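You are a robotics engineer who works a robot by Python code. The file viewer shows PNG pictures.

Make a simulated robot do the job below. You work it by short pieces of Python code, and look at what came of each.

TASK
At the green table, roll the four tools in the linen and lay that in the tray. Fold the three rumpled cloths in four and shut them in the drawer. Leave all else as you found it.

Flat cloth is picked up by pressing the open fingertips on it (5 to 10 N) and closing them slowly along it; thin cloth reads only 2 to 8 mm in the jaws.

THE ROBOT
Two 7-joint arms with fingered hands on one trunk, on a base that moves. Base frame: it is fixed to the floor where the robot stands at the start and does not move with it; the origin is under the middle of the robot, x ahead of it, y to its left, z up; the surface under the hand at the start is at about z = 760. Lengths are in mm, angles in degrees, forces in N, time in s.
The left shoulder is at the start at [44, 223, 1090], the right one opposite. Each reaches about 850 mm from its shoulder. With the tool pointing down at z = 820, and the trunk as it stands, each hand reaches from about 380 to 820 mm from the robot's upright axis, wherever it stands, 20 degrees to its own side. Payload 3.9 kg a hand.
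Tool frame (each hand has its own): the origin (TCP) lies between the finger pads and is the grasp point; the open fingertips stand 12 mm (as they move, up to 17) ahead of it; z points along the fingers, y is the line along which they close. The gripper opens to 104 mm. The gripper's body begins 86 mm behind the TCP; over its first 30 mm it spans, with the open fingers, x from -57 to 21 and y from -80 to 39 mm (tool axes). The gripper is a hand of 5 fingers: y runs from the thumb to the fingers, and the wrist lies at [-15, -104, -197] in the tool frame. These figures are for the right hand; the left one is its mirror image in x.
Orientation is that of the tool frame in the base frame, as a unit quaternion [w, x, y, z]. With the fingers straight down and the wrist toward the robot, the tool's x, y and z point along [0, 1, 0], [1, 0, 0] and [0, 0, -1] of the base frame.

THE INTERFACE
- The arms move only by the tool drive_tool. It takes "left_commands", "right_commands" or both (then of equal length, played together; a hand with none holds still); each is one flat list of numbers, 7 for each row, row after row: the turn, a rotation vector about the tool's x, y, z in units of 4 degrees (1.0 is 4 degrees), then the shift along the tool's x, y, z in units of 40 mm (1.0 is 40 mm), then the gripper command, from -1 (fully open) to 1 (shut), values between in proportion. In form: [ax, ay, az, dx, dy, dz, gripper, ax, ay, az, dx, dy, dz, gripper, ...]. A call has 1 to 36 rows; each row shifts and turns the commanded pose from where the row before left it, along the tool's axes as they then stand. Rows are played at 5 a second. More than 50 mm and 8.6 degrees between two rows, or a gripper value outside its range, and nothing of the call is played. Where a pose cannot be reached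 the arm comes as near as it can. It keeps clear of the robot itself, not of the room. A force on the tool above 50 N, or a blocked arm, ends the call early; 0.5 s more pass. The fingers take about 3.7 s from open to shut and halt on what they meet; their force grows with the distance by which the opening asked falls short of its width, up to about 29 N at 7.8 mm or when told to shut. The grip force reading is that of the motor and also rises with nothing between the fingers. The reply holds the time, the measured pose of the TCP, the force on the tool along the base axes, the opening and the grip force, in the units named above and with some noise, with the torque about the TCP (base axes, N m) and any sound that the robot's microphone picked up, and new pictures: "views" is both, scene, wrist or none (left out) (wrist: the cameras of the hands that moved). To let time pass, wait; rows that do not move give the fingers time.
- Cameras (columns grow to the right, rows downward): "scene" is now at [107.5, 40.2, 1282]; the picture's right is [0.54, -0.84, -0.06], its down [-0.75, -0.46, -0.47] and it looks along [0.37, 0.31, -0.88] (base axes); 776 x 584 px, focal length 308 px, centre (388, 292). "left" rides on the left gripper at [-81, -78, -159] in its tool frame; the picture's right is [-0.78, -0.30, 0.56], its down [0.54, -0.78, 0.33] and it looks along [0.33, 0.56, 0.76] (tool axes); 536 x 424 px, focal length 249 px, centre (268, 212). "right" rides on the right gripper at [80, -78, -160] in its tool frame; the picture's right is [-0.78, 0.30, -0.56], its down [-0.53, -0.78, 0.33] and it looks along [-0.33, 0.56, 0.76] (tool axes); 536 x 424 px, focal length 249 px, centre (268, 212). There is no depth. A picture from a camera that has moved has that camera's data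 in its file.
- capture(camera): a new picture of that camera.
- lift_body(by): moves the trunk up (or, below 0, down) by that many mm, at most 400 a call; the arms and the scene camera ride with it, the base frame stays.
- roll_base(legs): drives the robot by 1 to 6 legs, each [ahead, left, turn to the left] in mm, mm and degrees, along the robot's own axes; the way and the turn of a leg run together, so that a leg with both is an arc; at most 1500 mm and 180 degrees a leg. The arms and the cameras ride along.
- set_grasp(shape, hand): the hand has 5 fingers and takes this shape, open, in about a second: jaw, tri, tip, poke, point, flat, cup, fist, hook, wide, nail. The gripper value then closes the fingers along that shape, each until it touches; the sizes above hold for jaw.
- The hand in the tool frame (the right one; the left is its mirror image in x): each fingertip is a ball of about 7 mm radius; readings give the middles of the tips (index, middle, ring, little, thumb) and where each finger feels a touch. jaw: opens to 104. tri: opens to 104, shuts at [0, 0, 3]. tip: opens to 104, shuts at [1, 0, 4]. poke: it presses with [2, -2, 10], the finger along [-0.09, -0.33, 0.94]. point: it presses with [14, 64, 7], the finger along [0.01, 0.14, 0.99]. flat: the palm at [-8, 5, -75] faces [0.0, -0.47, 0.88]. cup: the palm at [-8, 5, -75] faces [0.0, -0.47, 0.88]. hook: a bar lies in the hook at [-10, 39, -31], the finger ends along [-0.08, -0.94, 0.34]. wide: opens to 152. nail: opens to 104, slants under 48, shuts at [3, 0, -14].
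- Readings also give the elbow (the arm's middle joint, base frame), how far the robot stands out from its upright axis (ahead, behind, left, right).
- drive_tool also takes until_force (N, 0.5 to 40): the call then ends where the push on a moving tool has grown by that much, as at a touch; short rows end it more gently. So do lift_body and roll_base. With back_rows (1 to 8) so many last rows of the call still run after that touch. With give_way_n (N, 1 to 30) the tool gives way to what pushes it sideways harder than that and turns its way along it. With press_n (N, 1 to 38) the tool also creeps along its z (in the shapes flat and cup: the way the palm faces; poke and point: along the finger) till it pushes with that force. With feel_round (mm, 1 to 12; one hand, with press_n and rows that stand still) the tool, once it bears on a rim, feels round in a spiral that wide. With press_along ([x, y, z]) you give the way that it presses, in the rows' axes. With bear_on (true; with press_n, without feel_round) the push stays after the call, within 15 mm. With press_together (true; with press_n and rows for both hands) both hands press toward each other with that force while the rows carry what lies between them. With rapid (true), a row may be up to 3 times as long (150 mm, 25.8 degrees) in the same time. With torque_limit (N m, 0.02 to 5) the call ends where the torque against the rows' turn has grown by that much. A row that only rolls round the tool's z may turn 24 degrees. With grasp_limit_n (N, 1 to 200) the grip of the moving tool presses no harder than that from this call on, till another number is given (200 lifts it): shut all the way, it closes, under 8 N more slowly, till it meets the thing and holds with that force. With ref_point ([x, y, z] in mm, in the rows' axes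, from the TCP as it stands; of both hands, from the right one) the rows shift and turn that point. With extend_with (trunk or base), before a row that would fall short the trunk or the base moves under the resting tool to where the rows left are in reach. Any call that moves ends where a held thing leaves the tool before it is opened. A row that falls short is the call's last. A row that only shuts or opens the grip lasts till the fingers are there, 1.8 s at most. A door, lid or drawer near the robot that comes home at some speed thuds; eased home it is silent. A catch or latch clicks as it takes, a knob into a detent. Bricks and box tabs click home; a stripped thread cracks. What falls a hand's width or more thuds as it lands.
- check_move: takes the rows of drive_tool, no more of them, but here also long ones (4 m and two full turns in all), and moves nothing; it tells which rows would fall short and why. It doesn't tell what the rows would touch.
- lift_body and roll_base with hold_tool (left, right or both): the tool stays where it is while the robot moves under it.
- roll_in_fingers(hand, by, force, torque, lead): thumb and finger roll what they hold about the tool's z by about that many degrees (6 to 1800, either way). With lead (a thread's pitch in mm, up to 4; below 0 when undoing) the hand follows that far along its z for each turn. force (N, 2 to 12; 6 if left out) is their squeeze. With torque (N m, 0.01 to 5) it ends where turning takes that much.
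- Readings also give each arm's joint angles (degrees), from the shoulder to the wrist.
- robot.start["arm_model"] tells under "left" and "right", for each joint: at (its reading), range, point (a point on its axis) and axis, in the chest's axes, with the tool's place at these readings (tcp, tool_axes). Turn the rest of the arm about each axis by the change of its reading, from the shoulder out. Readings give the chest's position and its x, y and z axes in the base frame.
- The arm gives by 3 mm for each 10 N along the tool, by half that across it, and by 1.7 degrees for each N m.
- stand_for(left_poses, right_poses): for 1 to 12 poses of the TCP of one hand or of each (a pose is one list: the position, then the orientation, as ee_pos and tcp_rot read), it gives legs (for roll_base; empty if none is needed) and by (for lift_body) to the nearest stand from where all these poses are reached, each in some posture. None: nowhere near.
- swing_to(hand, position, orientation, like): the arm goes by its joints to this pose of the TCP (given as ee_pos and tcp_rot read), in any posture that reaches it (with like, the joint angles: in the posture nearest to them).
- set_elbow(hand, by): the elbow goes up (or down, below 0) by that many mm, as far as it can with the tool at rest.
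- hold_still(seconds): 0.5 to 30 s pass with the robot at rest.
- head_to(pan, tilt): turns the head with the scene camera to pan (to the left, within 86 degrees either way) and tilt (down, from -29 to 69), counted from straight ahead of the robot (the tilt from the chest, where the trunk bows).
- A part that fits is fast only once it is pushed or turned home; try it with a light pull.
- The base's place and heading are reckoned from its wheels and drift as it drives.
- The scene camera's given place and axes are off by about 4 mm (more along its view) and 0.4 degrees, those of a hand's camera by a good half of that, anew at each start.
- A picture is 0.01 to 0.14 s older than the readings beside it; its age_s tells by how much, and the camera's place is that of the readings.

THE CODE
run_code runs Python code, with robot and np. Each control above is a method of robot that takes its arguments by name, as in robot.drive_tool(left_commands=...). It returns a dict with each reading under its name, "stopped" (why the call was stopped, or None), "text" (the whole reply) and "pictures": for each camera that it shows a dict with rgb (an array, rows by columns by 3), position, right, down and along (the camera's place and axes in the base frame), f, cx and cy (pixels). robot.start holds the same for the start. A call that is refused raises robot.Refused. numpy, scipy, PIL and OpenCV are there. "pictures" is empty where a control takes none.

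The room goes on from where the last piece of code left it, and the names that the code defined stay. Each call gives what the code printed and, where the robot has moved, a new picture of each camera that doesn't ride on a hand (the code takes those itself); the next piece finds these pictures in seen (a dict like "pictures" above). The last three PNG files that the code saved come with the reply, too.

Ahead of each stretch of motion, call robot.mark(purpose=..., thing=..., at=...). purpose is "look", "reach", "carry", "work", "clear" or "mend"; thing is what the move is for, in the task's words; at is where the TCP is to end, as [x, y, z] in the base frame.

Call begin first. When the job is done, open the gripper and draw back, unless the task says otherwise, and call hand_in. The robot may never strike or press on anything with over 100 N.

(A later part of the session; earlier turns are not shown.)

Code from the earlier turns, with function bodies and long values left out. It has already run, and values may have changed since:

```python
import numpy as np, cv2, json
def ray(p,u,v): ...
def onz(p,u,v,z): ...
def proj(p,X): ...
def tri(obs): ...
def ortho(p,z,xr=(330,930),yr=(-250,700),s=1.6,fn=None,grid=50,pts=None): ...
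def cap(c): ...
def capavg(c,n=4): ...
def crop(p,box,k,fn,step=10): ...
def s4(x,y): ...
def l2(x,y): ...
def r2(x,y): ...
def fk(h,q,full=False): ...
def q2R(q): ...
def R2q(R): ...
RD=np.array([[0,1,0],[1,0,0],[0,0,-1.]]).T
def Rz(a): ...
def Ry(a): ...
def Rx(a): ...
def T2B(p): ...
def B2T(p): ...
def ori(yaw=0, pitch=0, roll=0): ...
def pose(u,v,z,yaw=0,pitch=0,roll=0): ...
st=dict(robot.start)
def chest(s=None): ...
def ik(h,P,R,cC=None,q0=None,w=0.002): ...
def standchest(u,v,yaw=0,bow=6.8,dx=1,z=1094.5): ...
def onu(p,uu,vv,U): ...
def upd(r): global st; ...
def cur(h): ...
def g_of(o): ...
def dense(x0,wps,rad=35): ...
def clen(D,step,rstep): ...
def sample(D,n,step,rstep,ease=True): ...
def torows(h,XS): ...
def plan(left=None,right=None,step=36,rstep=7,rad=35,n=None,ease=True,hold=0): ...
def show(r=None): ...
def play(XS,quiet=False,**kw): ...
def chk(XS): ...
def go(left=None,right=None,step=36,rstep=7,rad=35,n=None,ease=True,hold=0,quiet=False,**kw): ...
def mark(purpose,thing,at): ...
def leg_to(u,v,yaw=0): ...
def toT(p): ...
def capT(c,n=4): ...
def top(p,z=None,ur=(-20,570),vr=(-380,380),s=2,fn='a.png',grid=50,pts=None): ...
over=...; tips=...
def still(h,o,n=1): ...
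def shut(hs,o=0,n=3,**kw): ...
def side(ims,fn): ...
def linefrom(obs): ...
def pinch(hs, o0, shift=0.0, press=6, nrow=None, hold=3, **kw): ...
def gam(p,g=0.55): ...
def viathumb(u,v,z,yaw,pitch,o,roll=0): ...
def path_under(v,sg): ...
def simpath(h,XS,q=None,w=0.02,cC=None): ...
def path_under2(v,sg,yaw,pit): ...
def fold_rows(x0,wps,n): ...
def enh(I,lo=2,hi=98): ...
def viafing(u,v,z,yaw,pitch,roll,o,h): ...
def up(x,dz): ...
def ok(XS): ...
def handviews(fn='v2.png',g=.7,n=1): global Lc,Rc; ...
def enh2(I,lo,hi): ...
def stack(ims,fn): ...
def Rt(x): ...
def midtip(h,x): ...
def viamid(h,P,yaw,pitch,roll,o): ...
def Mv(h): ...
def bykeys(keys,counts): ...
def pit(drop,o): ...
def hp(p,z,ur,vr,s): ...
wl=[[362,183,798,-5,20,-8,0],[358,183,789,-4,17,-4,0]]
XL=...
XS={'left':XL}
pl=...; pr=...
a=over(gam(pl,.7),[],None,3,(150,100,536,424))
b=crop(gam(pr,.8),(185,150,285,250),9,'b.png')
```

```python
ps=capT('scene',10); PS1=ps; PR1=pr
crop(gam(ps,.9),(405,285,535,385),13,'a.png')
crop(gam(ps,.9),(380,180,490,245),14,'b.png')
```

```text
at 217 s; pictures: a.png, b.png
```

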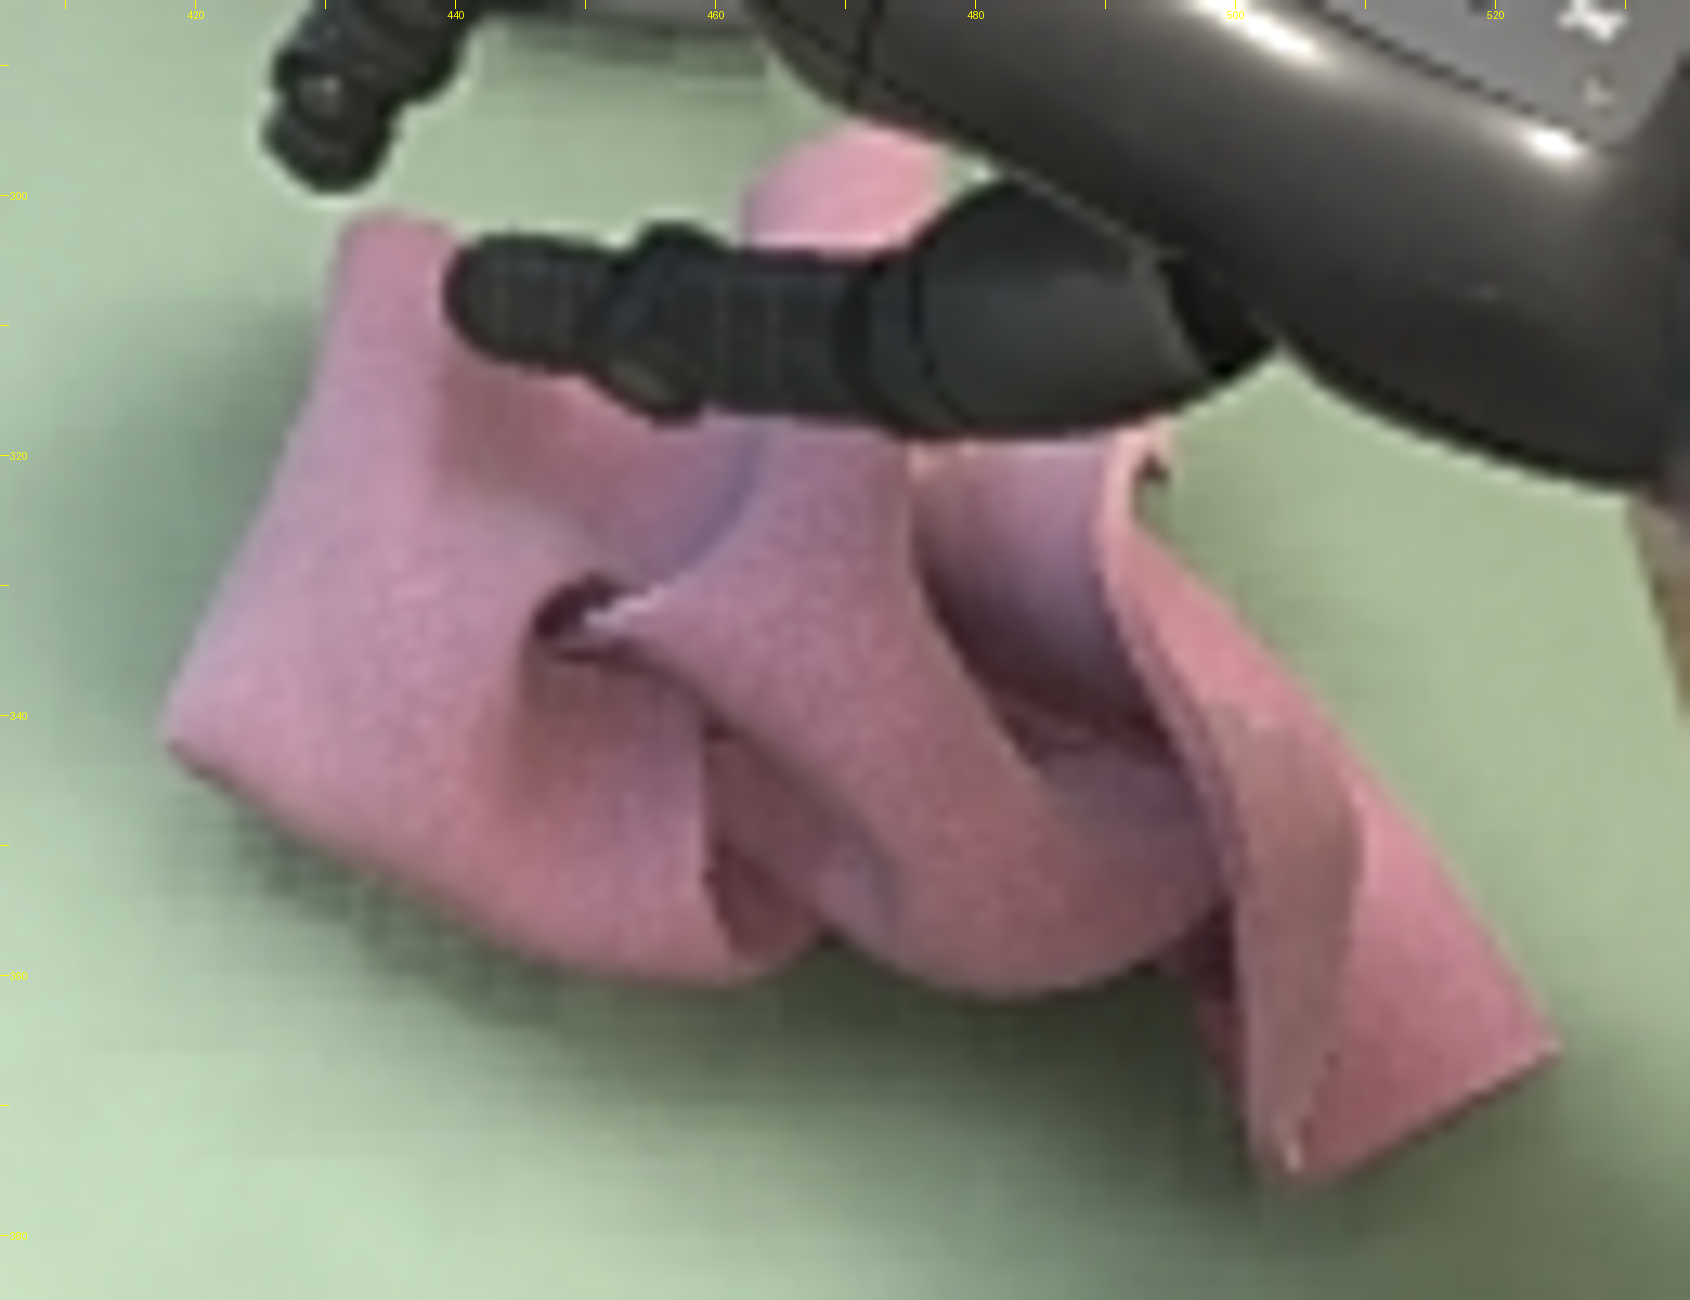

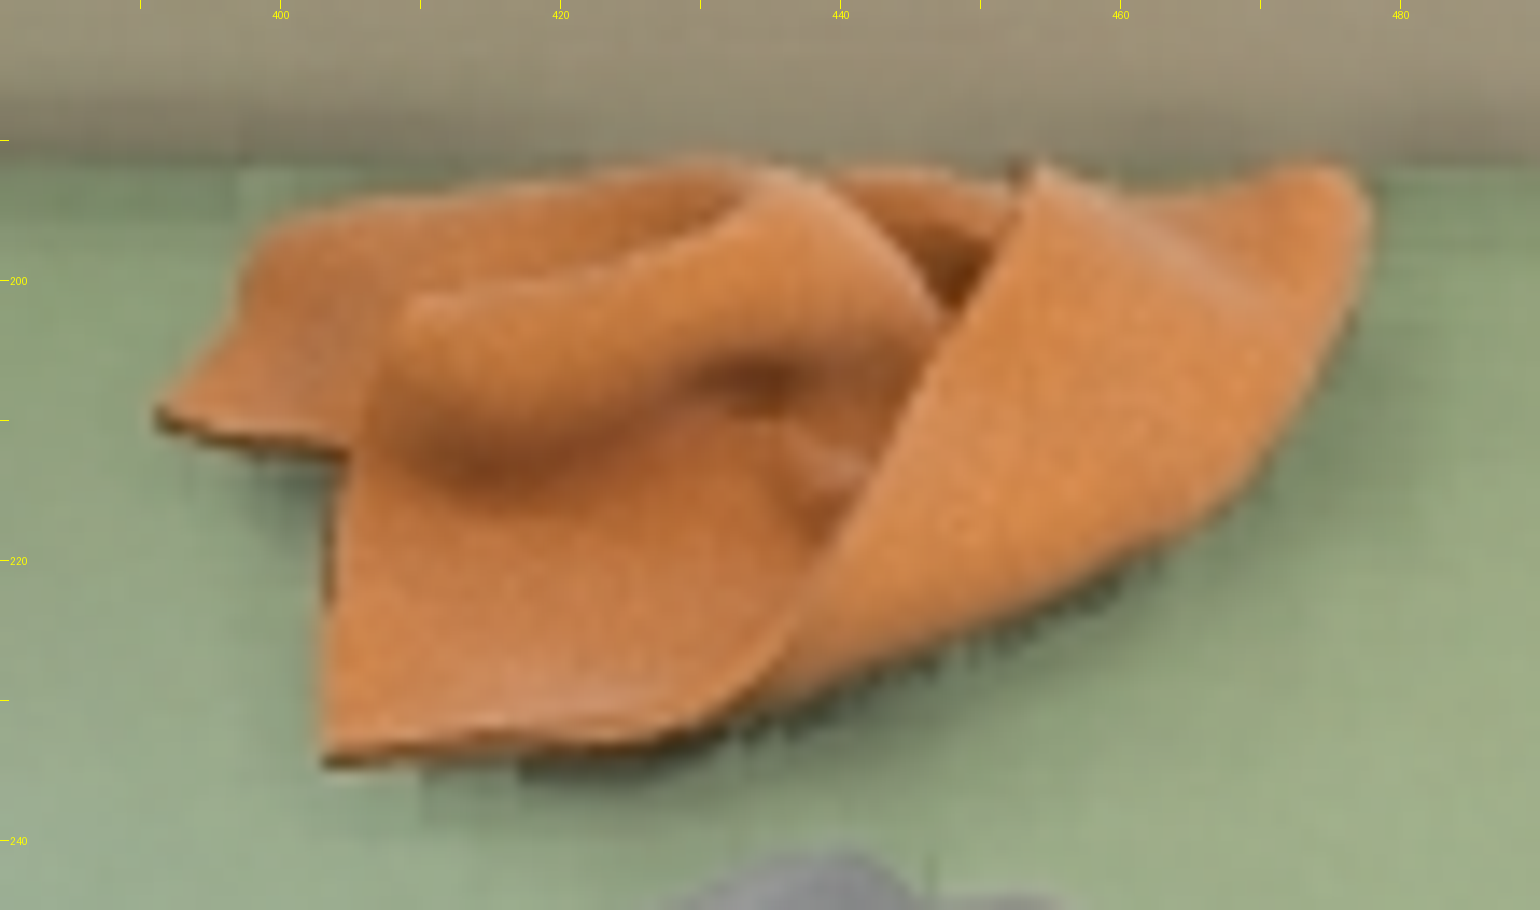

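```python
def swingsim(h,x,like):
    q0=np.array(st[h+'_joint angles'],float); q1,e=ik(h,T2B(x[:3]),ori(*x[3:6]),None,like,0.02); c,C=chest()
    print('q1',q1.round(),round(e,1))
    sx=1 if h=='right' else -1
    for t in np.linspace(0,1,11):
        P,A,pts=fk(h,q0+(q1-q0)*t,True)
        f=lambda p:B2T(c+C@p).round().astype(int)
        print(round(t,1),'tcp',f(P),'cam',f(P+A@np.array([80*sx,-78,-160])),'wrist',f(pts[5]),'elbow',f(pts[3]))
    return q1
q1=swingsim('right',[30,-300,900,0,10,0],[40,25,-25,105,20,-90,25])
```

```text
q1 [  35.   43.  -11.  144.   49. -115.   46.] 63.9
0.0 tcp [  93 -151  901] cam [ -59 -234  991] wrist [  -7 -326  998] elbow [-154 -590  977]
0.1 tcp [  60 -108  992] cam [ -48 -248 1073] wrist [  -5 -321 1011] elbow [-148 -585  968]
0.2 tcp [  51 -113 1096] cam [ -14 -294 1126] wrist [  -4 -317 1023] elbow [-143 -578  958]
0.3 tcp [  71 -162 1181] cam [  31 -346 1130] wrist [  -3 -315 1035] elbow [-138 -572  949]
0.4 tcp [ 113 -235 1221] cam [  68 -375 1093] wrist [  -4 -314 1047] elbow [-134 -565  940]
0.5 tcp [ 162 -305 1207] cam [  83 -369 1041] wrist [  -5 -314 1059] elbow [-130 -558  931]
0.6 tcp [ 199 -352 1150] cam [  72 -334 1002] wrist [  -7 -315 1070] elbow [-127 -551  921]
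0.7 tcp [ 209 -366 1071] cam [  46 -290  994] wrist [  -9 -318 1080] elbow [-124 -543  912]
0.8 tcp [ 188 -354  994] cam [  20 -255 1014] wrist [ -12 -322 1089] elbow [-122 -535  903]
0.9 tcp [ 139 -328  936] cam [   5 -238 1045] wrist [ -16 -327 1097] elbow [-120 -527  895]
1.0 tcp [  73 -307  903] cam [   1 -235 1069] wrist [ -20 -333 1104] elbow [-118 -519  886]
at 217 s; pictures: none, as the robot has not moved
```

```python
print(onz(ps,403.3,234.3,762).round(0),onz(ps,391,209.5,770).round(0))
wl=[[352,-85,850,-45,8,0,55]]
XS=plan(left=wl,step=36)
print(len(XS['left']),simpath('left',XS['left'])[-1])
if ok(XS):
    mark('reach','orange cloth',wl[-1][:3])
    r=play(XS)
    pl=capT('left',4)
    over(gam(pl,.7),[],'a.png',3)
```

```text
[ 375. -108.  762.] [456. -79. 770.]
9 (array([ 69,  11, -49,  69,  53, -63,  -4]), np.float64(0.0))
L [352.1 -84.2 849.8 -45.    8.   -0. ] w 54.0 gf 0.1 F [-0.4, 0.2, -0.2] q [ 69  12 -50  70  53 -63  -4]
R [  94.1 -150.9  900.1   50.4   35.8    5.7] w 12.7 gf 0.0 F [0.2, 0.2, -0.6] q [  43   66  -52  138 -135   24 -152]
t 219.9 stopped: None
  | left joints allow a turn about the tool's z of: [50.0, -120.0]
at 220 s; pictures: scene, a.png
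```

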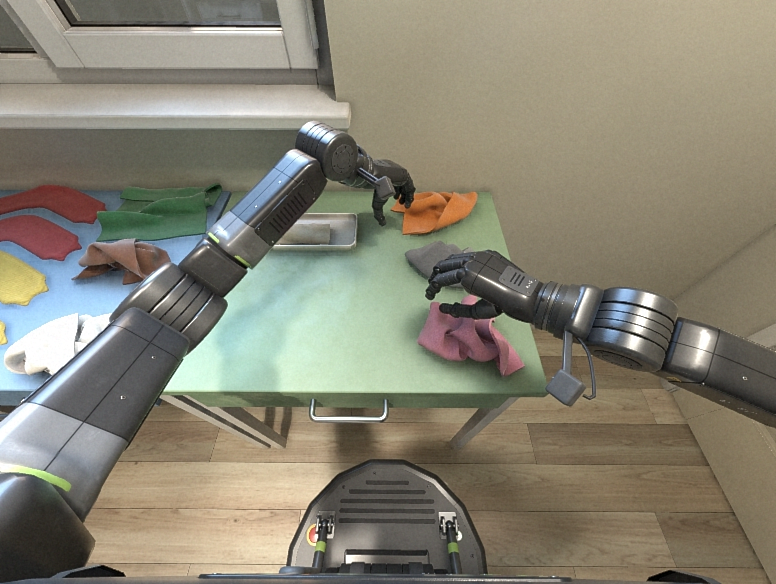

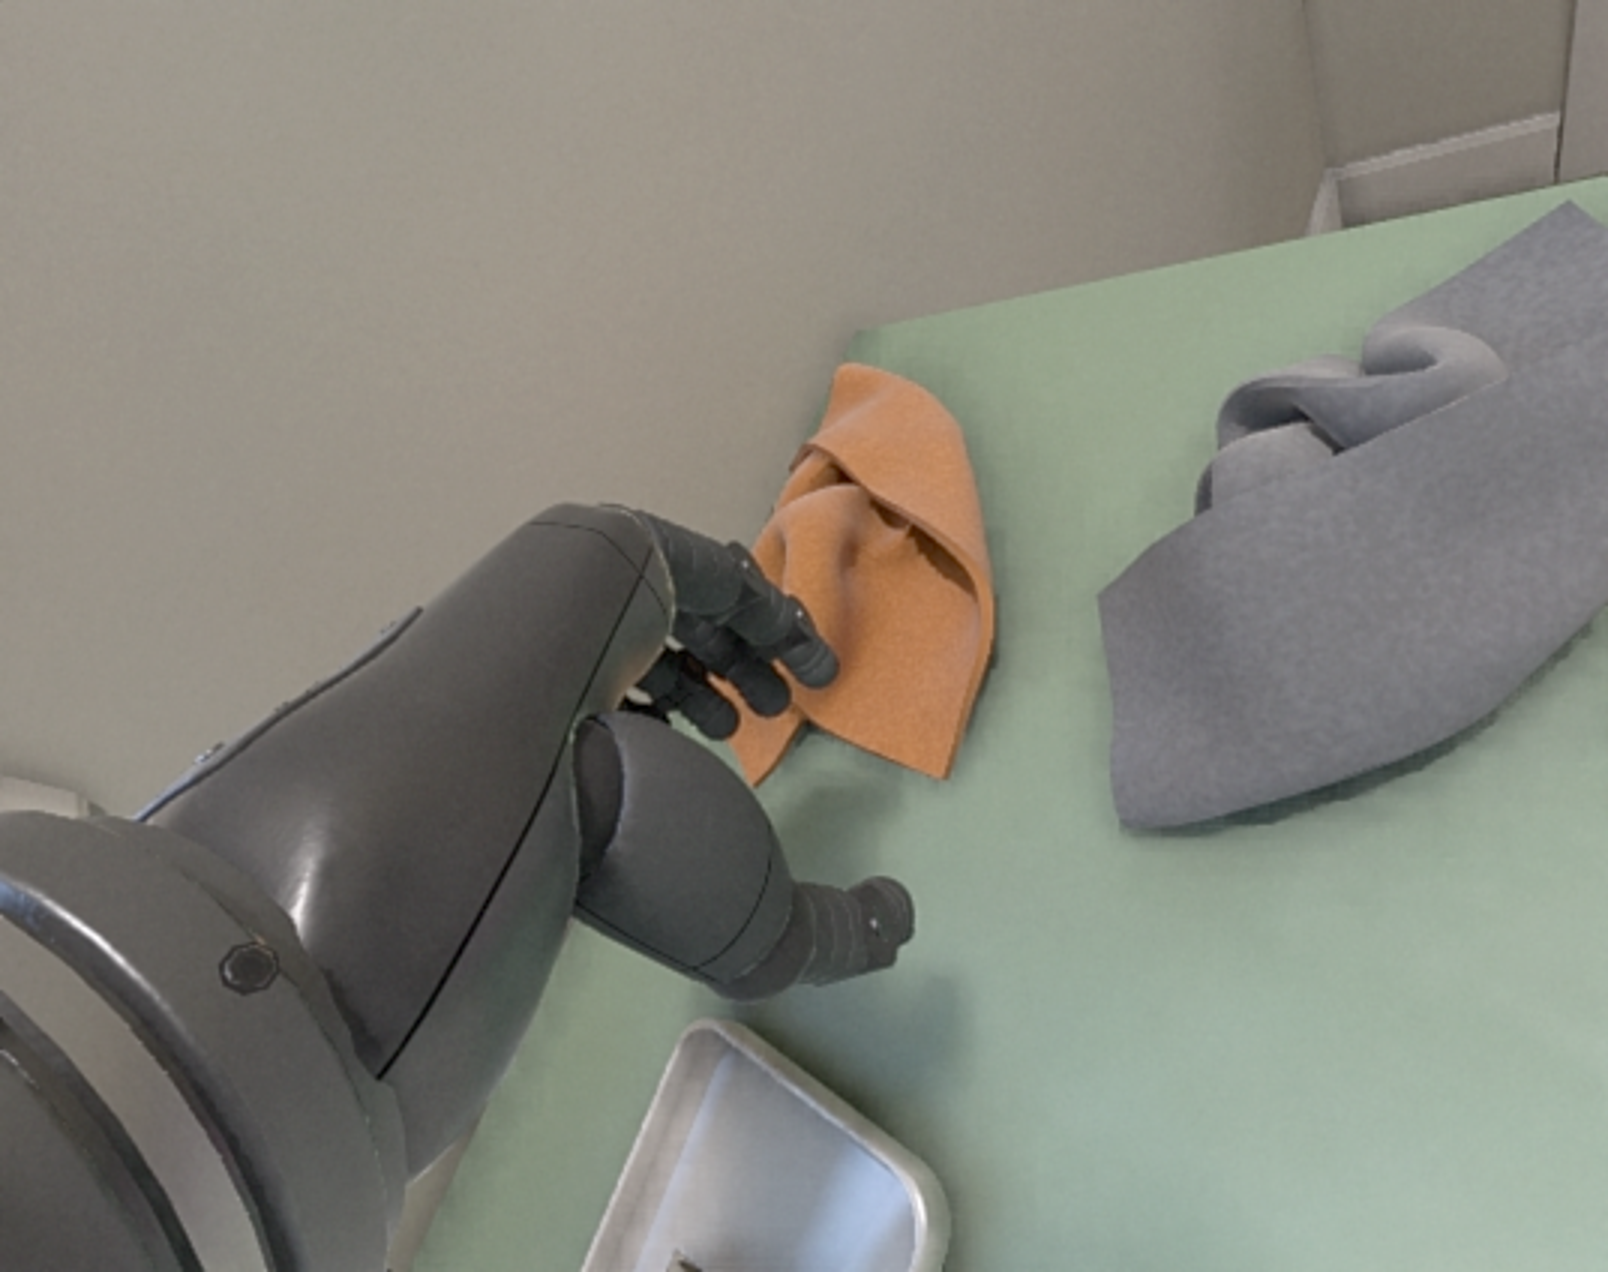

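```python
pl=capT('left',10); PL2=pl
a=crop(gam(pl,.8),(225,110,345,275),7,'a.png'); b=crop(gam(pl,.6),(355,55,536,290),5,'b.png')
side([a,b],'a.png')
crop(gam(pl,.8),(190,380,290,424),10,'b.png')
for name,obs in dict(A=[(PS1,403.3,234.3),(pl,316,259.5)],B=[(PS1,391,209.5),(pl,252,262)],C=[(PS1,454.3,191.7),(pl,268.5,147.5)],Dd=[(PS1,475,192),(pl,283,121.5)]).items():
    X,e=tri(obs); print(name,X.round(1),e)
```

```text
A [ 363.  -106.1  773.5] [array([-0.5,  0.2]), array([ 0.1, -1.3])]
B [419.5 -77.5 800.1] [array([-0.3,  0.1]), array([ 0.2, -0.7])]
C [ 497.1 -240.3  790.3] [array([-0.1,  1. ]), array([-1.4, -0.8])]
Dd [ 502.7 -295.4  783.8] [array([-0.2,  1.5]), array([-2. , -1.2])]
at 220 s; pictures: a.png, b.png
```

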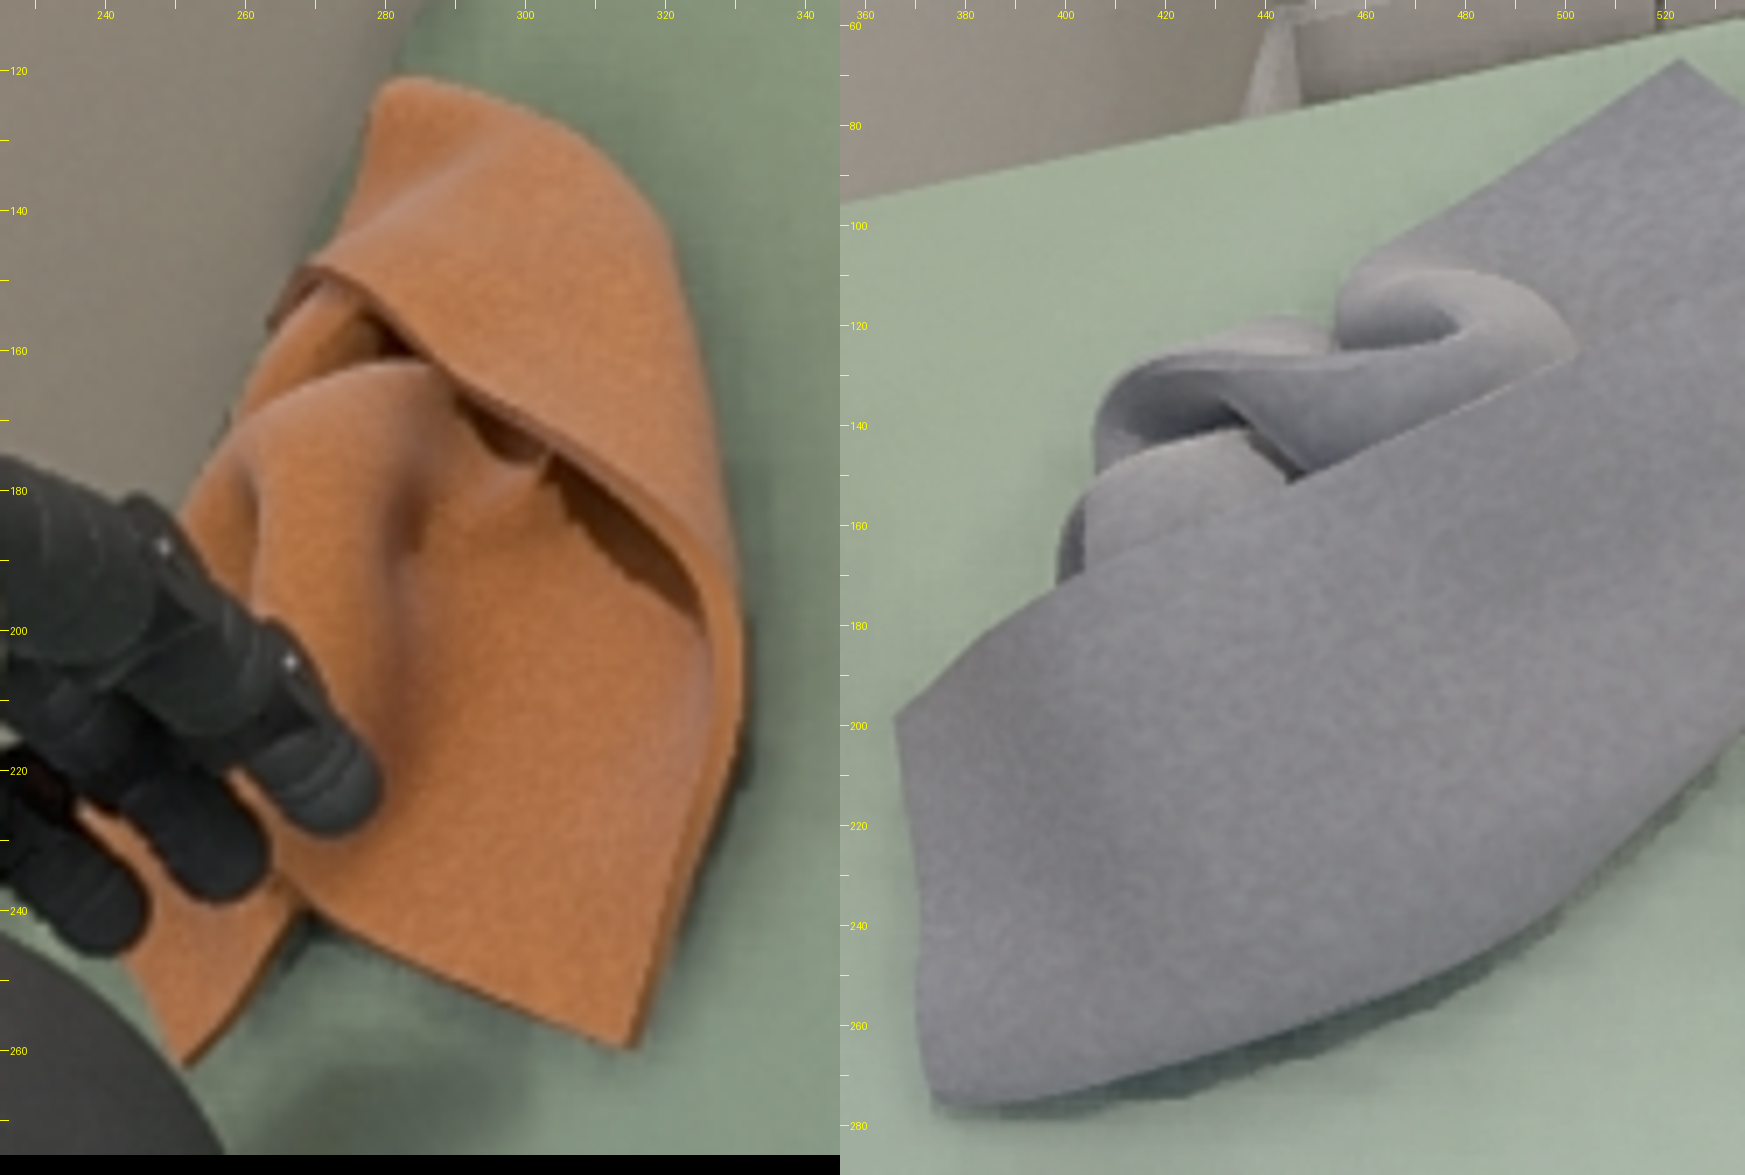

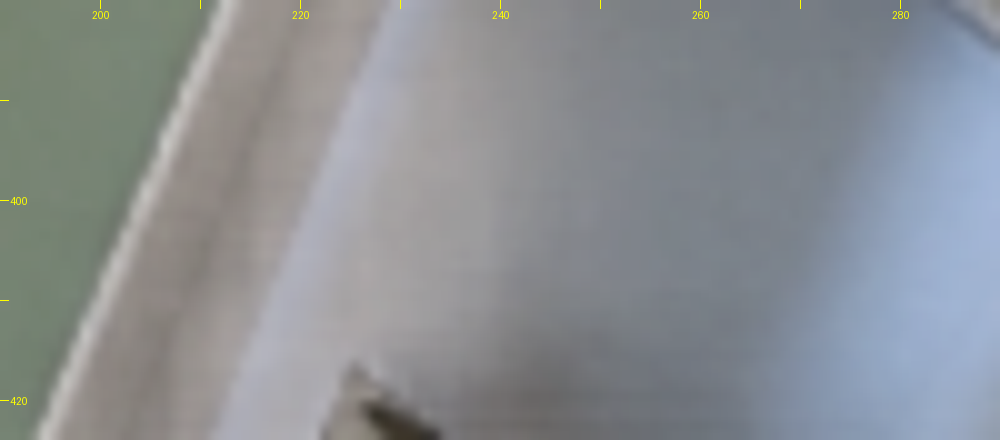

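```python
def RT(x): return Rz(x[3])@Ry(-x[4])@Rx(x[5])@RD
CAMT={}
for h,p in (('left',pl),('right',capT('right',1))):
    x=cur(h); R=RT(x); CAMT[h]={k:(R.T@(p[k]-x[:3]) if k=='position' else R.T@p[k]) for k in ('position','right','down','along')}
def camfrom(h,x):
    R=RT(x); c=CAMT[h]; d={k:R@c[k] for k in c}; d['position']=d['position']+np.array(x[:3]); d.update(f=pl['f'],cx=pl['cx'],cy=pl['cy']); return d
p0=camfrom('left',[295.0,139.3,884.4,-3.9,13.6,0.2]); p1=camfrom('left',[299.9,178.9,873.4,-6,4.9,-11])
for name,obs in dict(A=[(p0,1543/3,357/3),(pl,316,259.5)],A2=[(p1,100+1186/3,40+228/3),(pl,316,259.5)],B=[(p0,1285/3,329/3),(pl,252,262.3)],B2=[(p1,100+953/3,40+182/3),(pl,252,262.3)],X=[(p0,1412/3,290/3),(pl,268,239)]).items():
    X,e=tri(obs); print(name,X.round(1),e)
for name,obs in dict(Bfar=[(p0,1262/3,255/3),(PS1,397,202)],hump=[(p0,1403/3,180/3),(PS1,409,201.5)],B=[(p0,1285/3,329/3),(PS1,391,210.3)],A=[(p0,1543/3,357/3),(PS1,403.3,234.6)]).items():
    X,e=tri(obs); print(name,X.round(1),e)
```

```text
A [ 370.6 -106.6  761.3] [array([0.6, 0.3]), array([-0.5, -0.1])]
A2 [ 370.8 -106.7  761.2] [array([0.3, 0.4]), array([-0.5, -0.2])]
B [457.9 -77.6 761.9] [array([0.4, 0.3]), array([-0.4, -0.1])]
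B2 [458.2 -77.7 761.2] [array([0.1, 0.3]), array([-0.3, -0.2])]
X [ 437.  -112.1  765.1] [array([-3.3, -3.1]), array([3.9, 1.4])]
Bfar [488.5 -94.  773.2] [array([2.1, 2.6]), array([-0.1, -1.8])]
hump [ 443.9 -121.9  802.5] [array([-0.8, -1.2]), array([-0. ,  0.7])]
B [460.7 -78.4 761.8] [array([-0.5, -0.8]), array([-0.1,  0.5])]
A [ 372.9 -107.6  761.5] [array([-0.5, -1.4]), array([-0.2,  0.6])]
at 220 s; pictures: none, as the robot has not moved
```

```python
xr=[330,-170,890,-30,5,0,46]
q1=swingsim('right',xr,[55,25,-45,90,20,-85,70])
XS=plan(left=[[385,95,880,-50,8,0,46]],step=40)
if ok(XS):
    mark('reach','orange cloth',[385,95,880])
    r=play(XS,quiet=True)
    P=pose(*xr[:6])
    mark('reach','orange cloth',xr[:3])
    try:
        r=robot.swing_to(hand='right',position=[float(a) for a in P[:3]],orientation=[float(a) for a in P[3:]],like=[float(a) for a in q1]); upd(r); show(r)
    except robot.Refused as e: print('refused',e)
```

```text
q1 [  71.   11.  -53.   83.   14. -106.   70.] 0.0
0.0 tcp [  93 -152  901] cam [ -59 -235  991] wrist [  -7 -327  998] elbow [-153 -591  977]
0.1 tcp [  98 -108  971] cam [ -15 -241 1059] wrist [  23 -317  997] elbow [-131 -576  960]
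0.2 tcp [ 123 -101 1057] cam [  49 -276 1100] wrist [  52 -305  999] elbow [-107 -557  947]
0.3 tcp [ 171 -132 1131] cam [ 120 -317 1096] wrist [  81 -291 1002] elbow [ -84 -537  937]
0.4 tcp [ 234 -185 1169] cam [ 180 -334 1054] wrist [ 107 -274 1008] elbow [ -60 -514  930]
0.5 tcp [ 300 -240 1162] cam [ 219 -312 1000] wrist [ 132 -254 1015] elbow [ -38 -489  927]
0.6 tcp [ 354 -277 1116] cam [ 237 -256  962] wrist [ 155 -232 1025] elbow [ -16 -462  928]
0.7 tcp [ 386 -283 1049] cam [ 243 -187  958] wrist [ 175 -208 1036] elbow [   3 -434  931]
0.8 tcp [ 390 -261  980] cam [ 251 -124  982] wrist [ 193 -182 1049] elbow [  21 -405  938]
0.9 tcp [ 370 -219  924] cam [ 268  -80 1017] wrist [ 207 -153 1062] elbow [  35 -375  947]
1.0 tcp [ 330 -170  890] cam [ 291  -55 1043] wrist [ 217 -122 1077] elbow [  47 -344  959]
L [385.   96.4 879.8 -50.1   8.   -0.1] w 46.2 gf 0.1 F [-0.6, -0.3, 0.0] q [ 73  26 -41  60  74 -70 -33]
R [ 330.  -169.9  890.3  -30.     5.    -0.1] w 12.7 gf 0.1 F [0.4, -0.1, -0.7] q [  70   10  -50   83   12 -107   68]
t 227.6 stopped: None
at 228 s; pictures: scene
```

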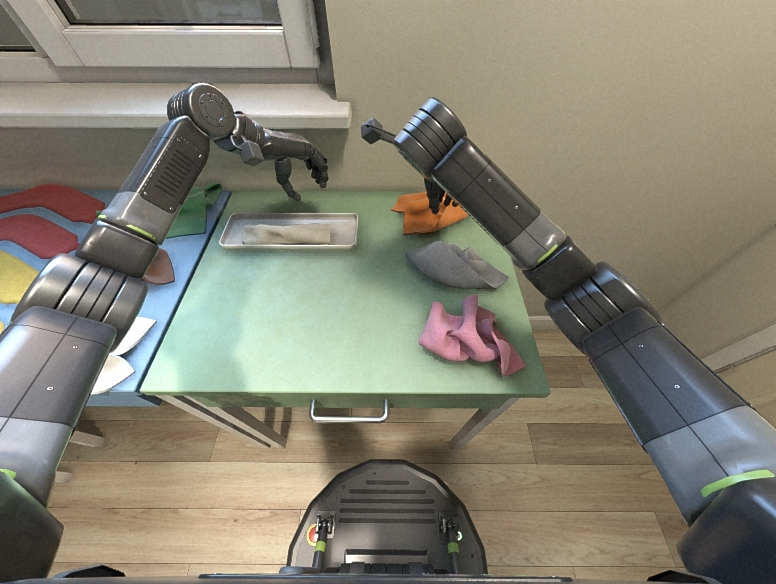

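```python
pl=capT('left',6); pr=capT('right',6); PR2=pr; PS2=capT('scene',10)
over(gam(pl,.7),[],'a.png',3); over(gam(pr,.7),[],'b.png',3)
crop(gam(PS2,.8),(230,215,345,255),14,'c.png')
```

```text
at 228 s; pictures: a.png, b.png, c.png
```

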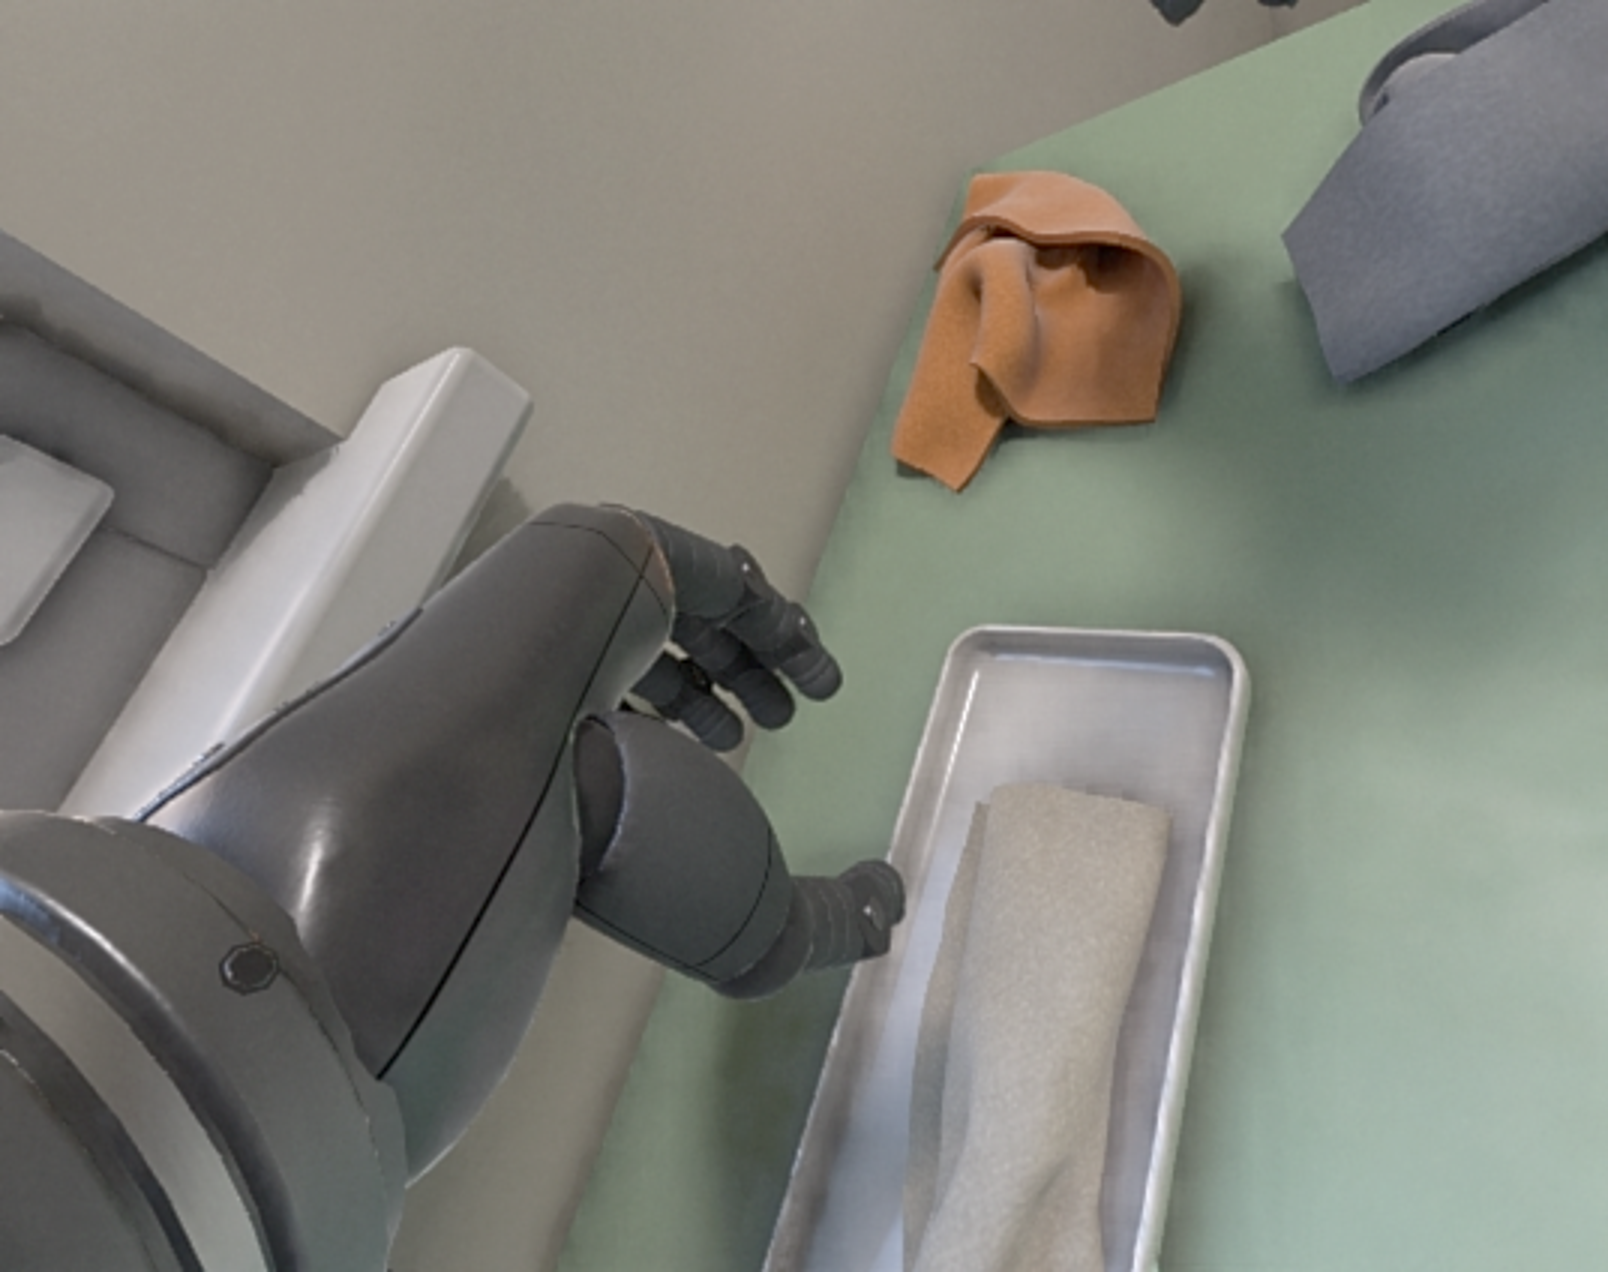

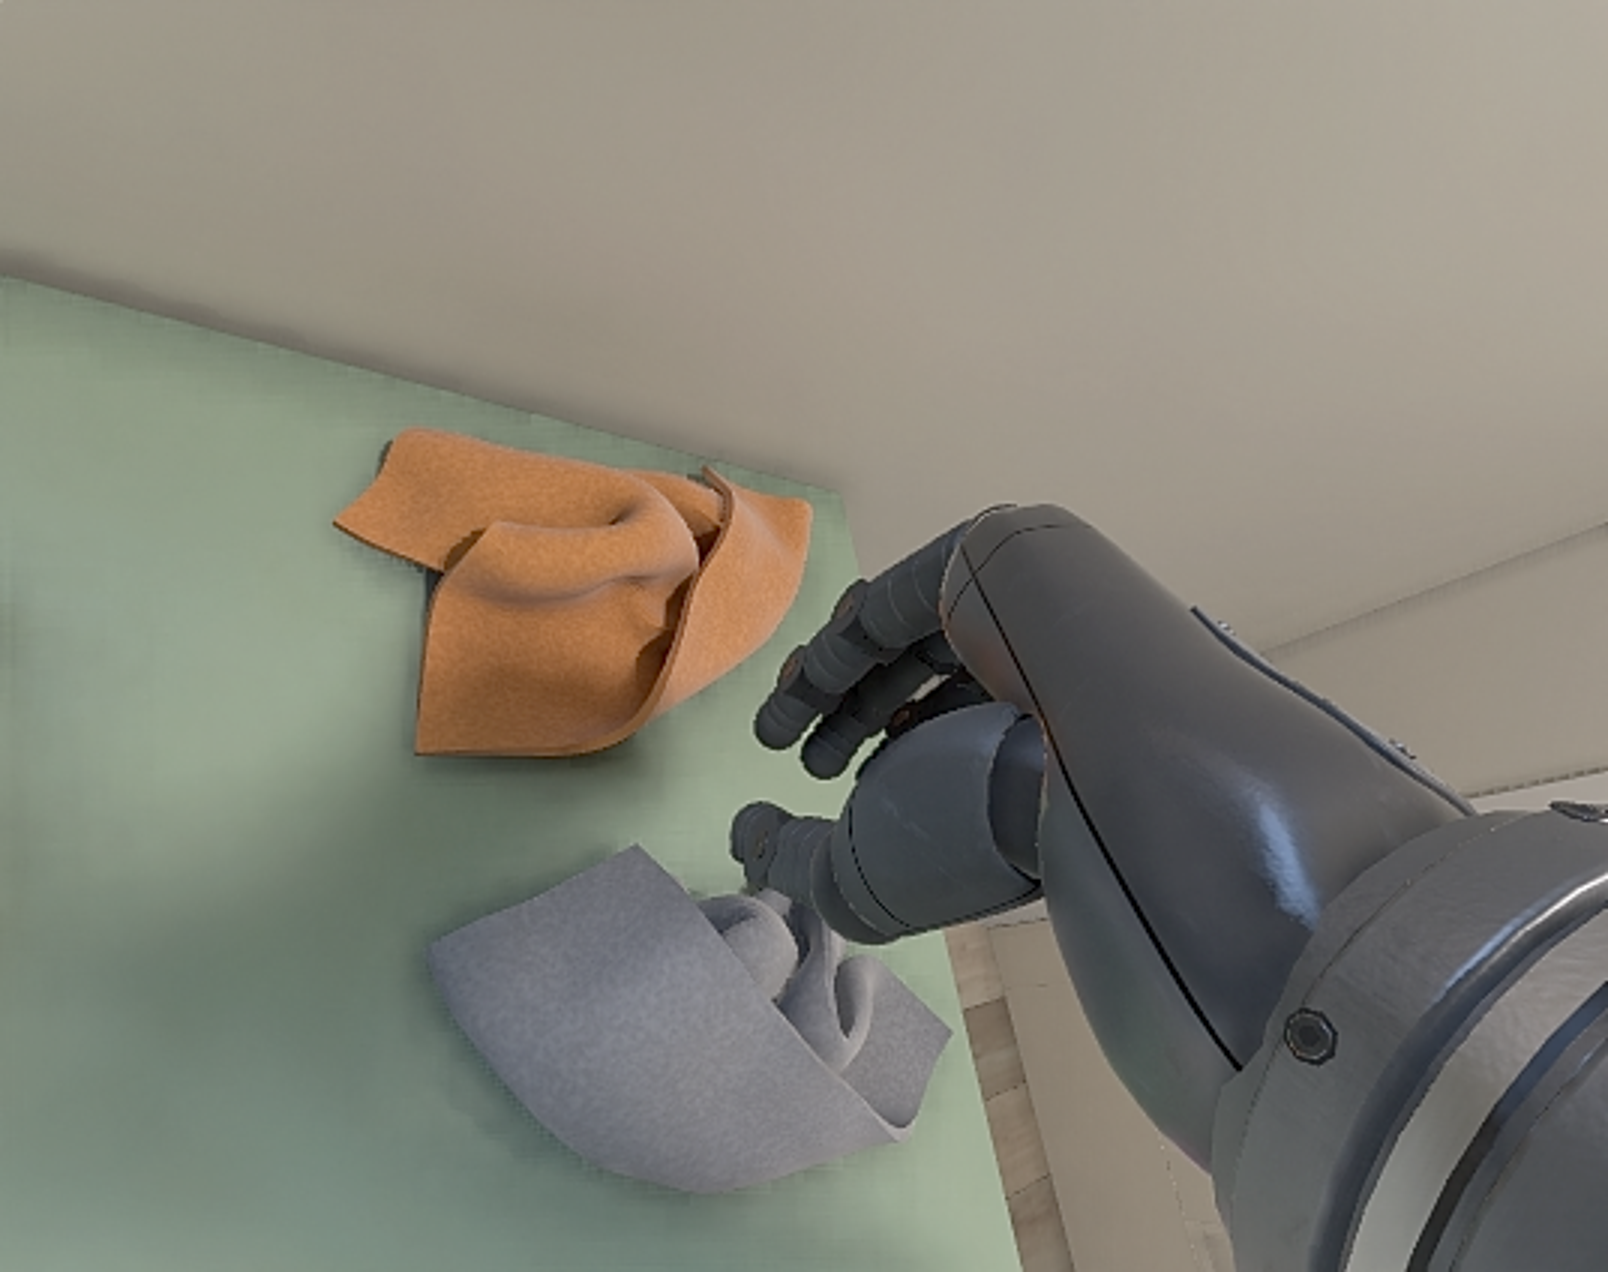

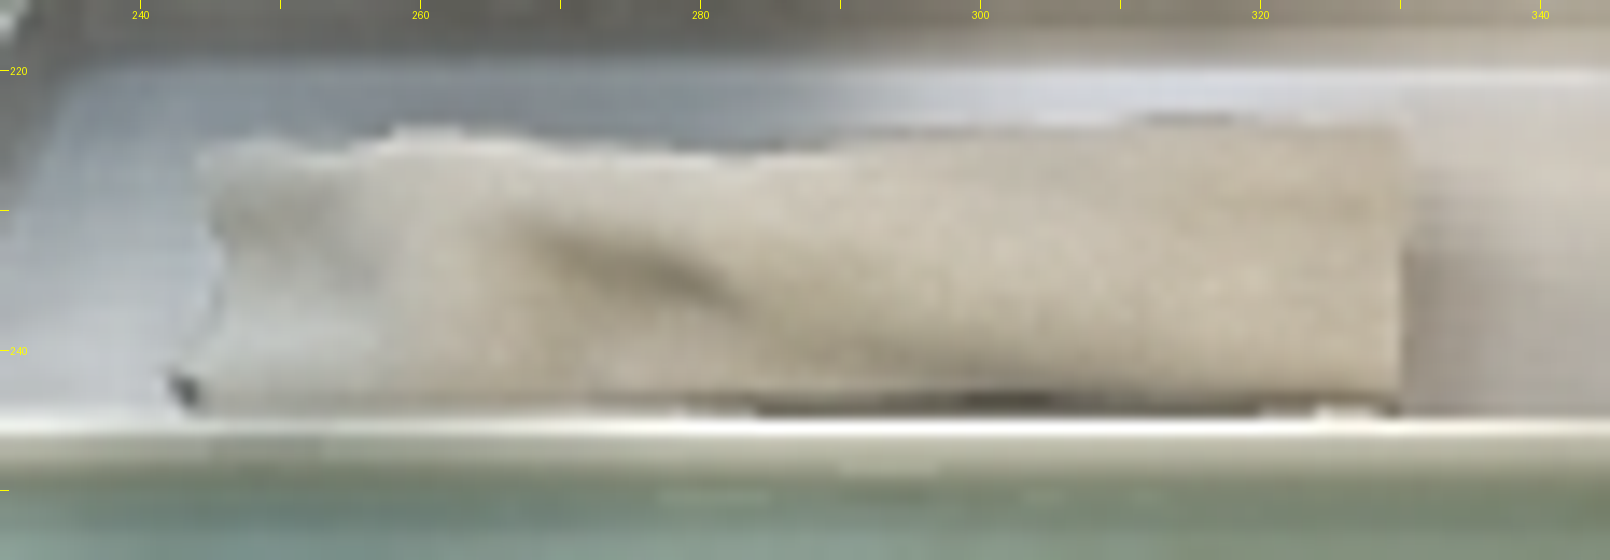

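```python
print(onz(pr,416/3,756/3,761).round(1),onz(pr,334/3,524/3,761).round(1),onz(pr,432/3,600/3,766).round(1),onz(pr,560/3,755/3,763).round(1))
def dirv(yaw): return np.array([np.cos(np.radians(yaw)),np.sin(np.radians(yaw))])
def cornerpose(C,yaw,o,ins,z,pitch=-1.5,lat=0):
    p=np.array(C[:2])+dirv(yaw)*(ins+o/2+7.5)+dirv(yaw+90)*lat
    return [p[0],p[1],z,yaw,pitch,0,o]
xa=cornerpose((370.5,-107),-46,46,14,779.5)
wr=[up(np.array(xa),30),xa]
XS=plan(right=wr,step=28,rad=25)
print(xa,len(XS['right']),simpath('right',XS['right'])[-1])
if ok(XS):
    mark('reach','orange cloth',xa[:3])
    r=play(XS,grasp_limit_n=10)
    print(tips('right').round(1)); handviews('h.png')
```

```text
[ 373.  -106.5  761. ] [461.4 -77.6 761. ] [ 431.9 -110.   766. ] [ 372.5 -156.5  763. ]
[np.float64(401.41229748542537), np.float64(-139.01062111506997), 779.5, -46, -1.5, 0, 46] 8 (array([ 77, -10, -50,  28,   8, -83,  79]), np.float64(0.0))
L [385.4  96.9 879.9 -50.1   8.1   0. ] w 46.2 gf 0.1 F [-0.5, 0.2, 0.0] q [ 73  26 -41  60  74 -70 -33]
R [ 402.2 -138.7  779.3  -45.7   -1.4   -0.1] w 41.6 gf 0.1 F [0.0, 0.2, -0.3] q [ 80  -8 -63  29  21 -82  82]
t 230.1 stopped: None
  | right joints allow a turn about the tool's z of: [0.0, -100.0]
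[[ 426.7 -156.4  774.9]
 [ 415.5 -167.8  774.5]
 [ 403.4 -180.3  778.7]
 [ 395.2 -192.2  790.3]
 [ 381.2 -117.6  776.1]]
at 230 s; pictures: scene, h.png
```

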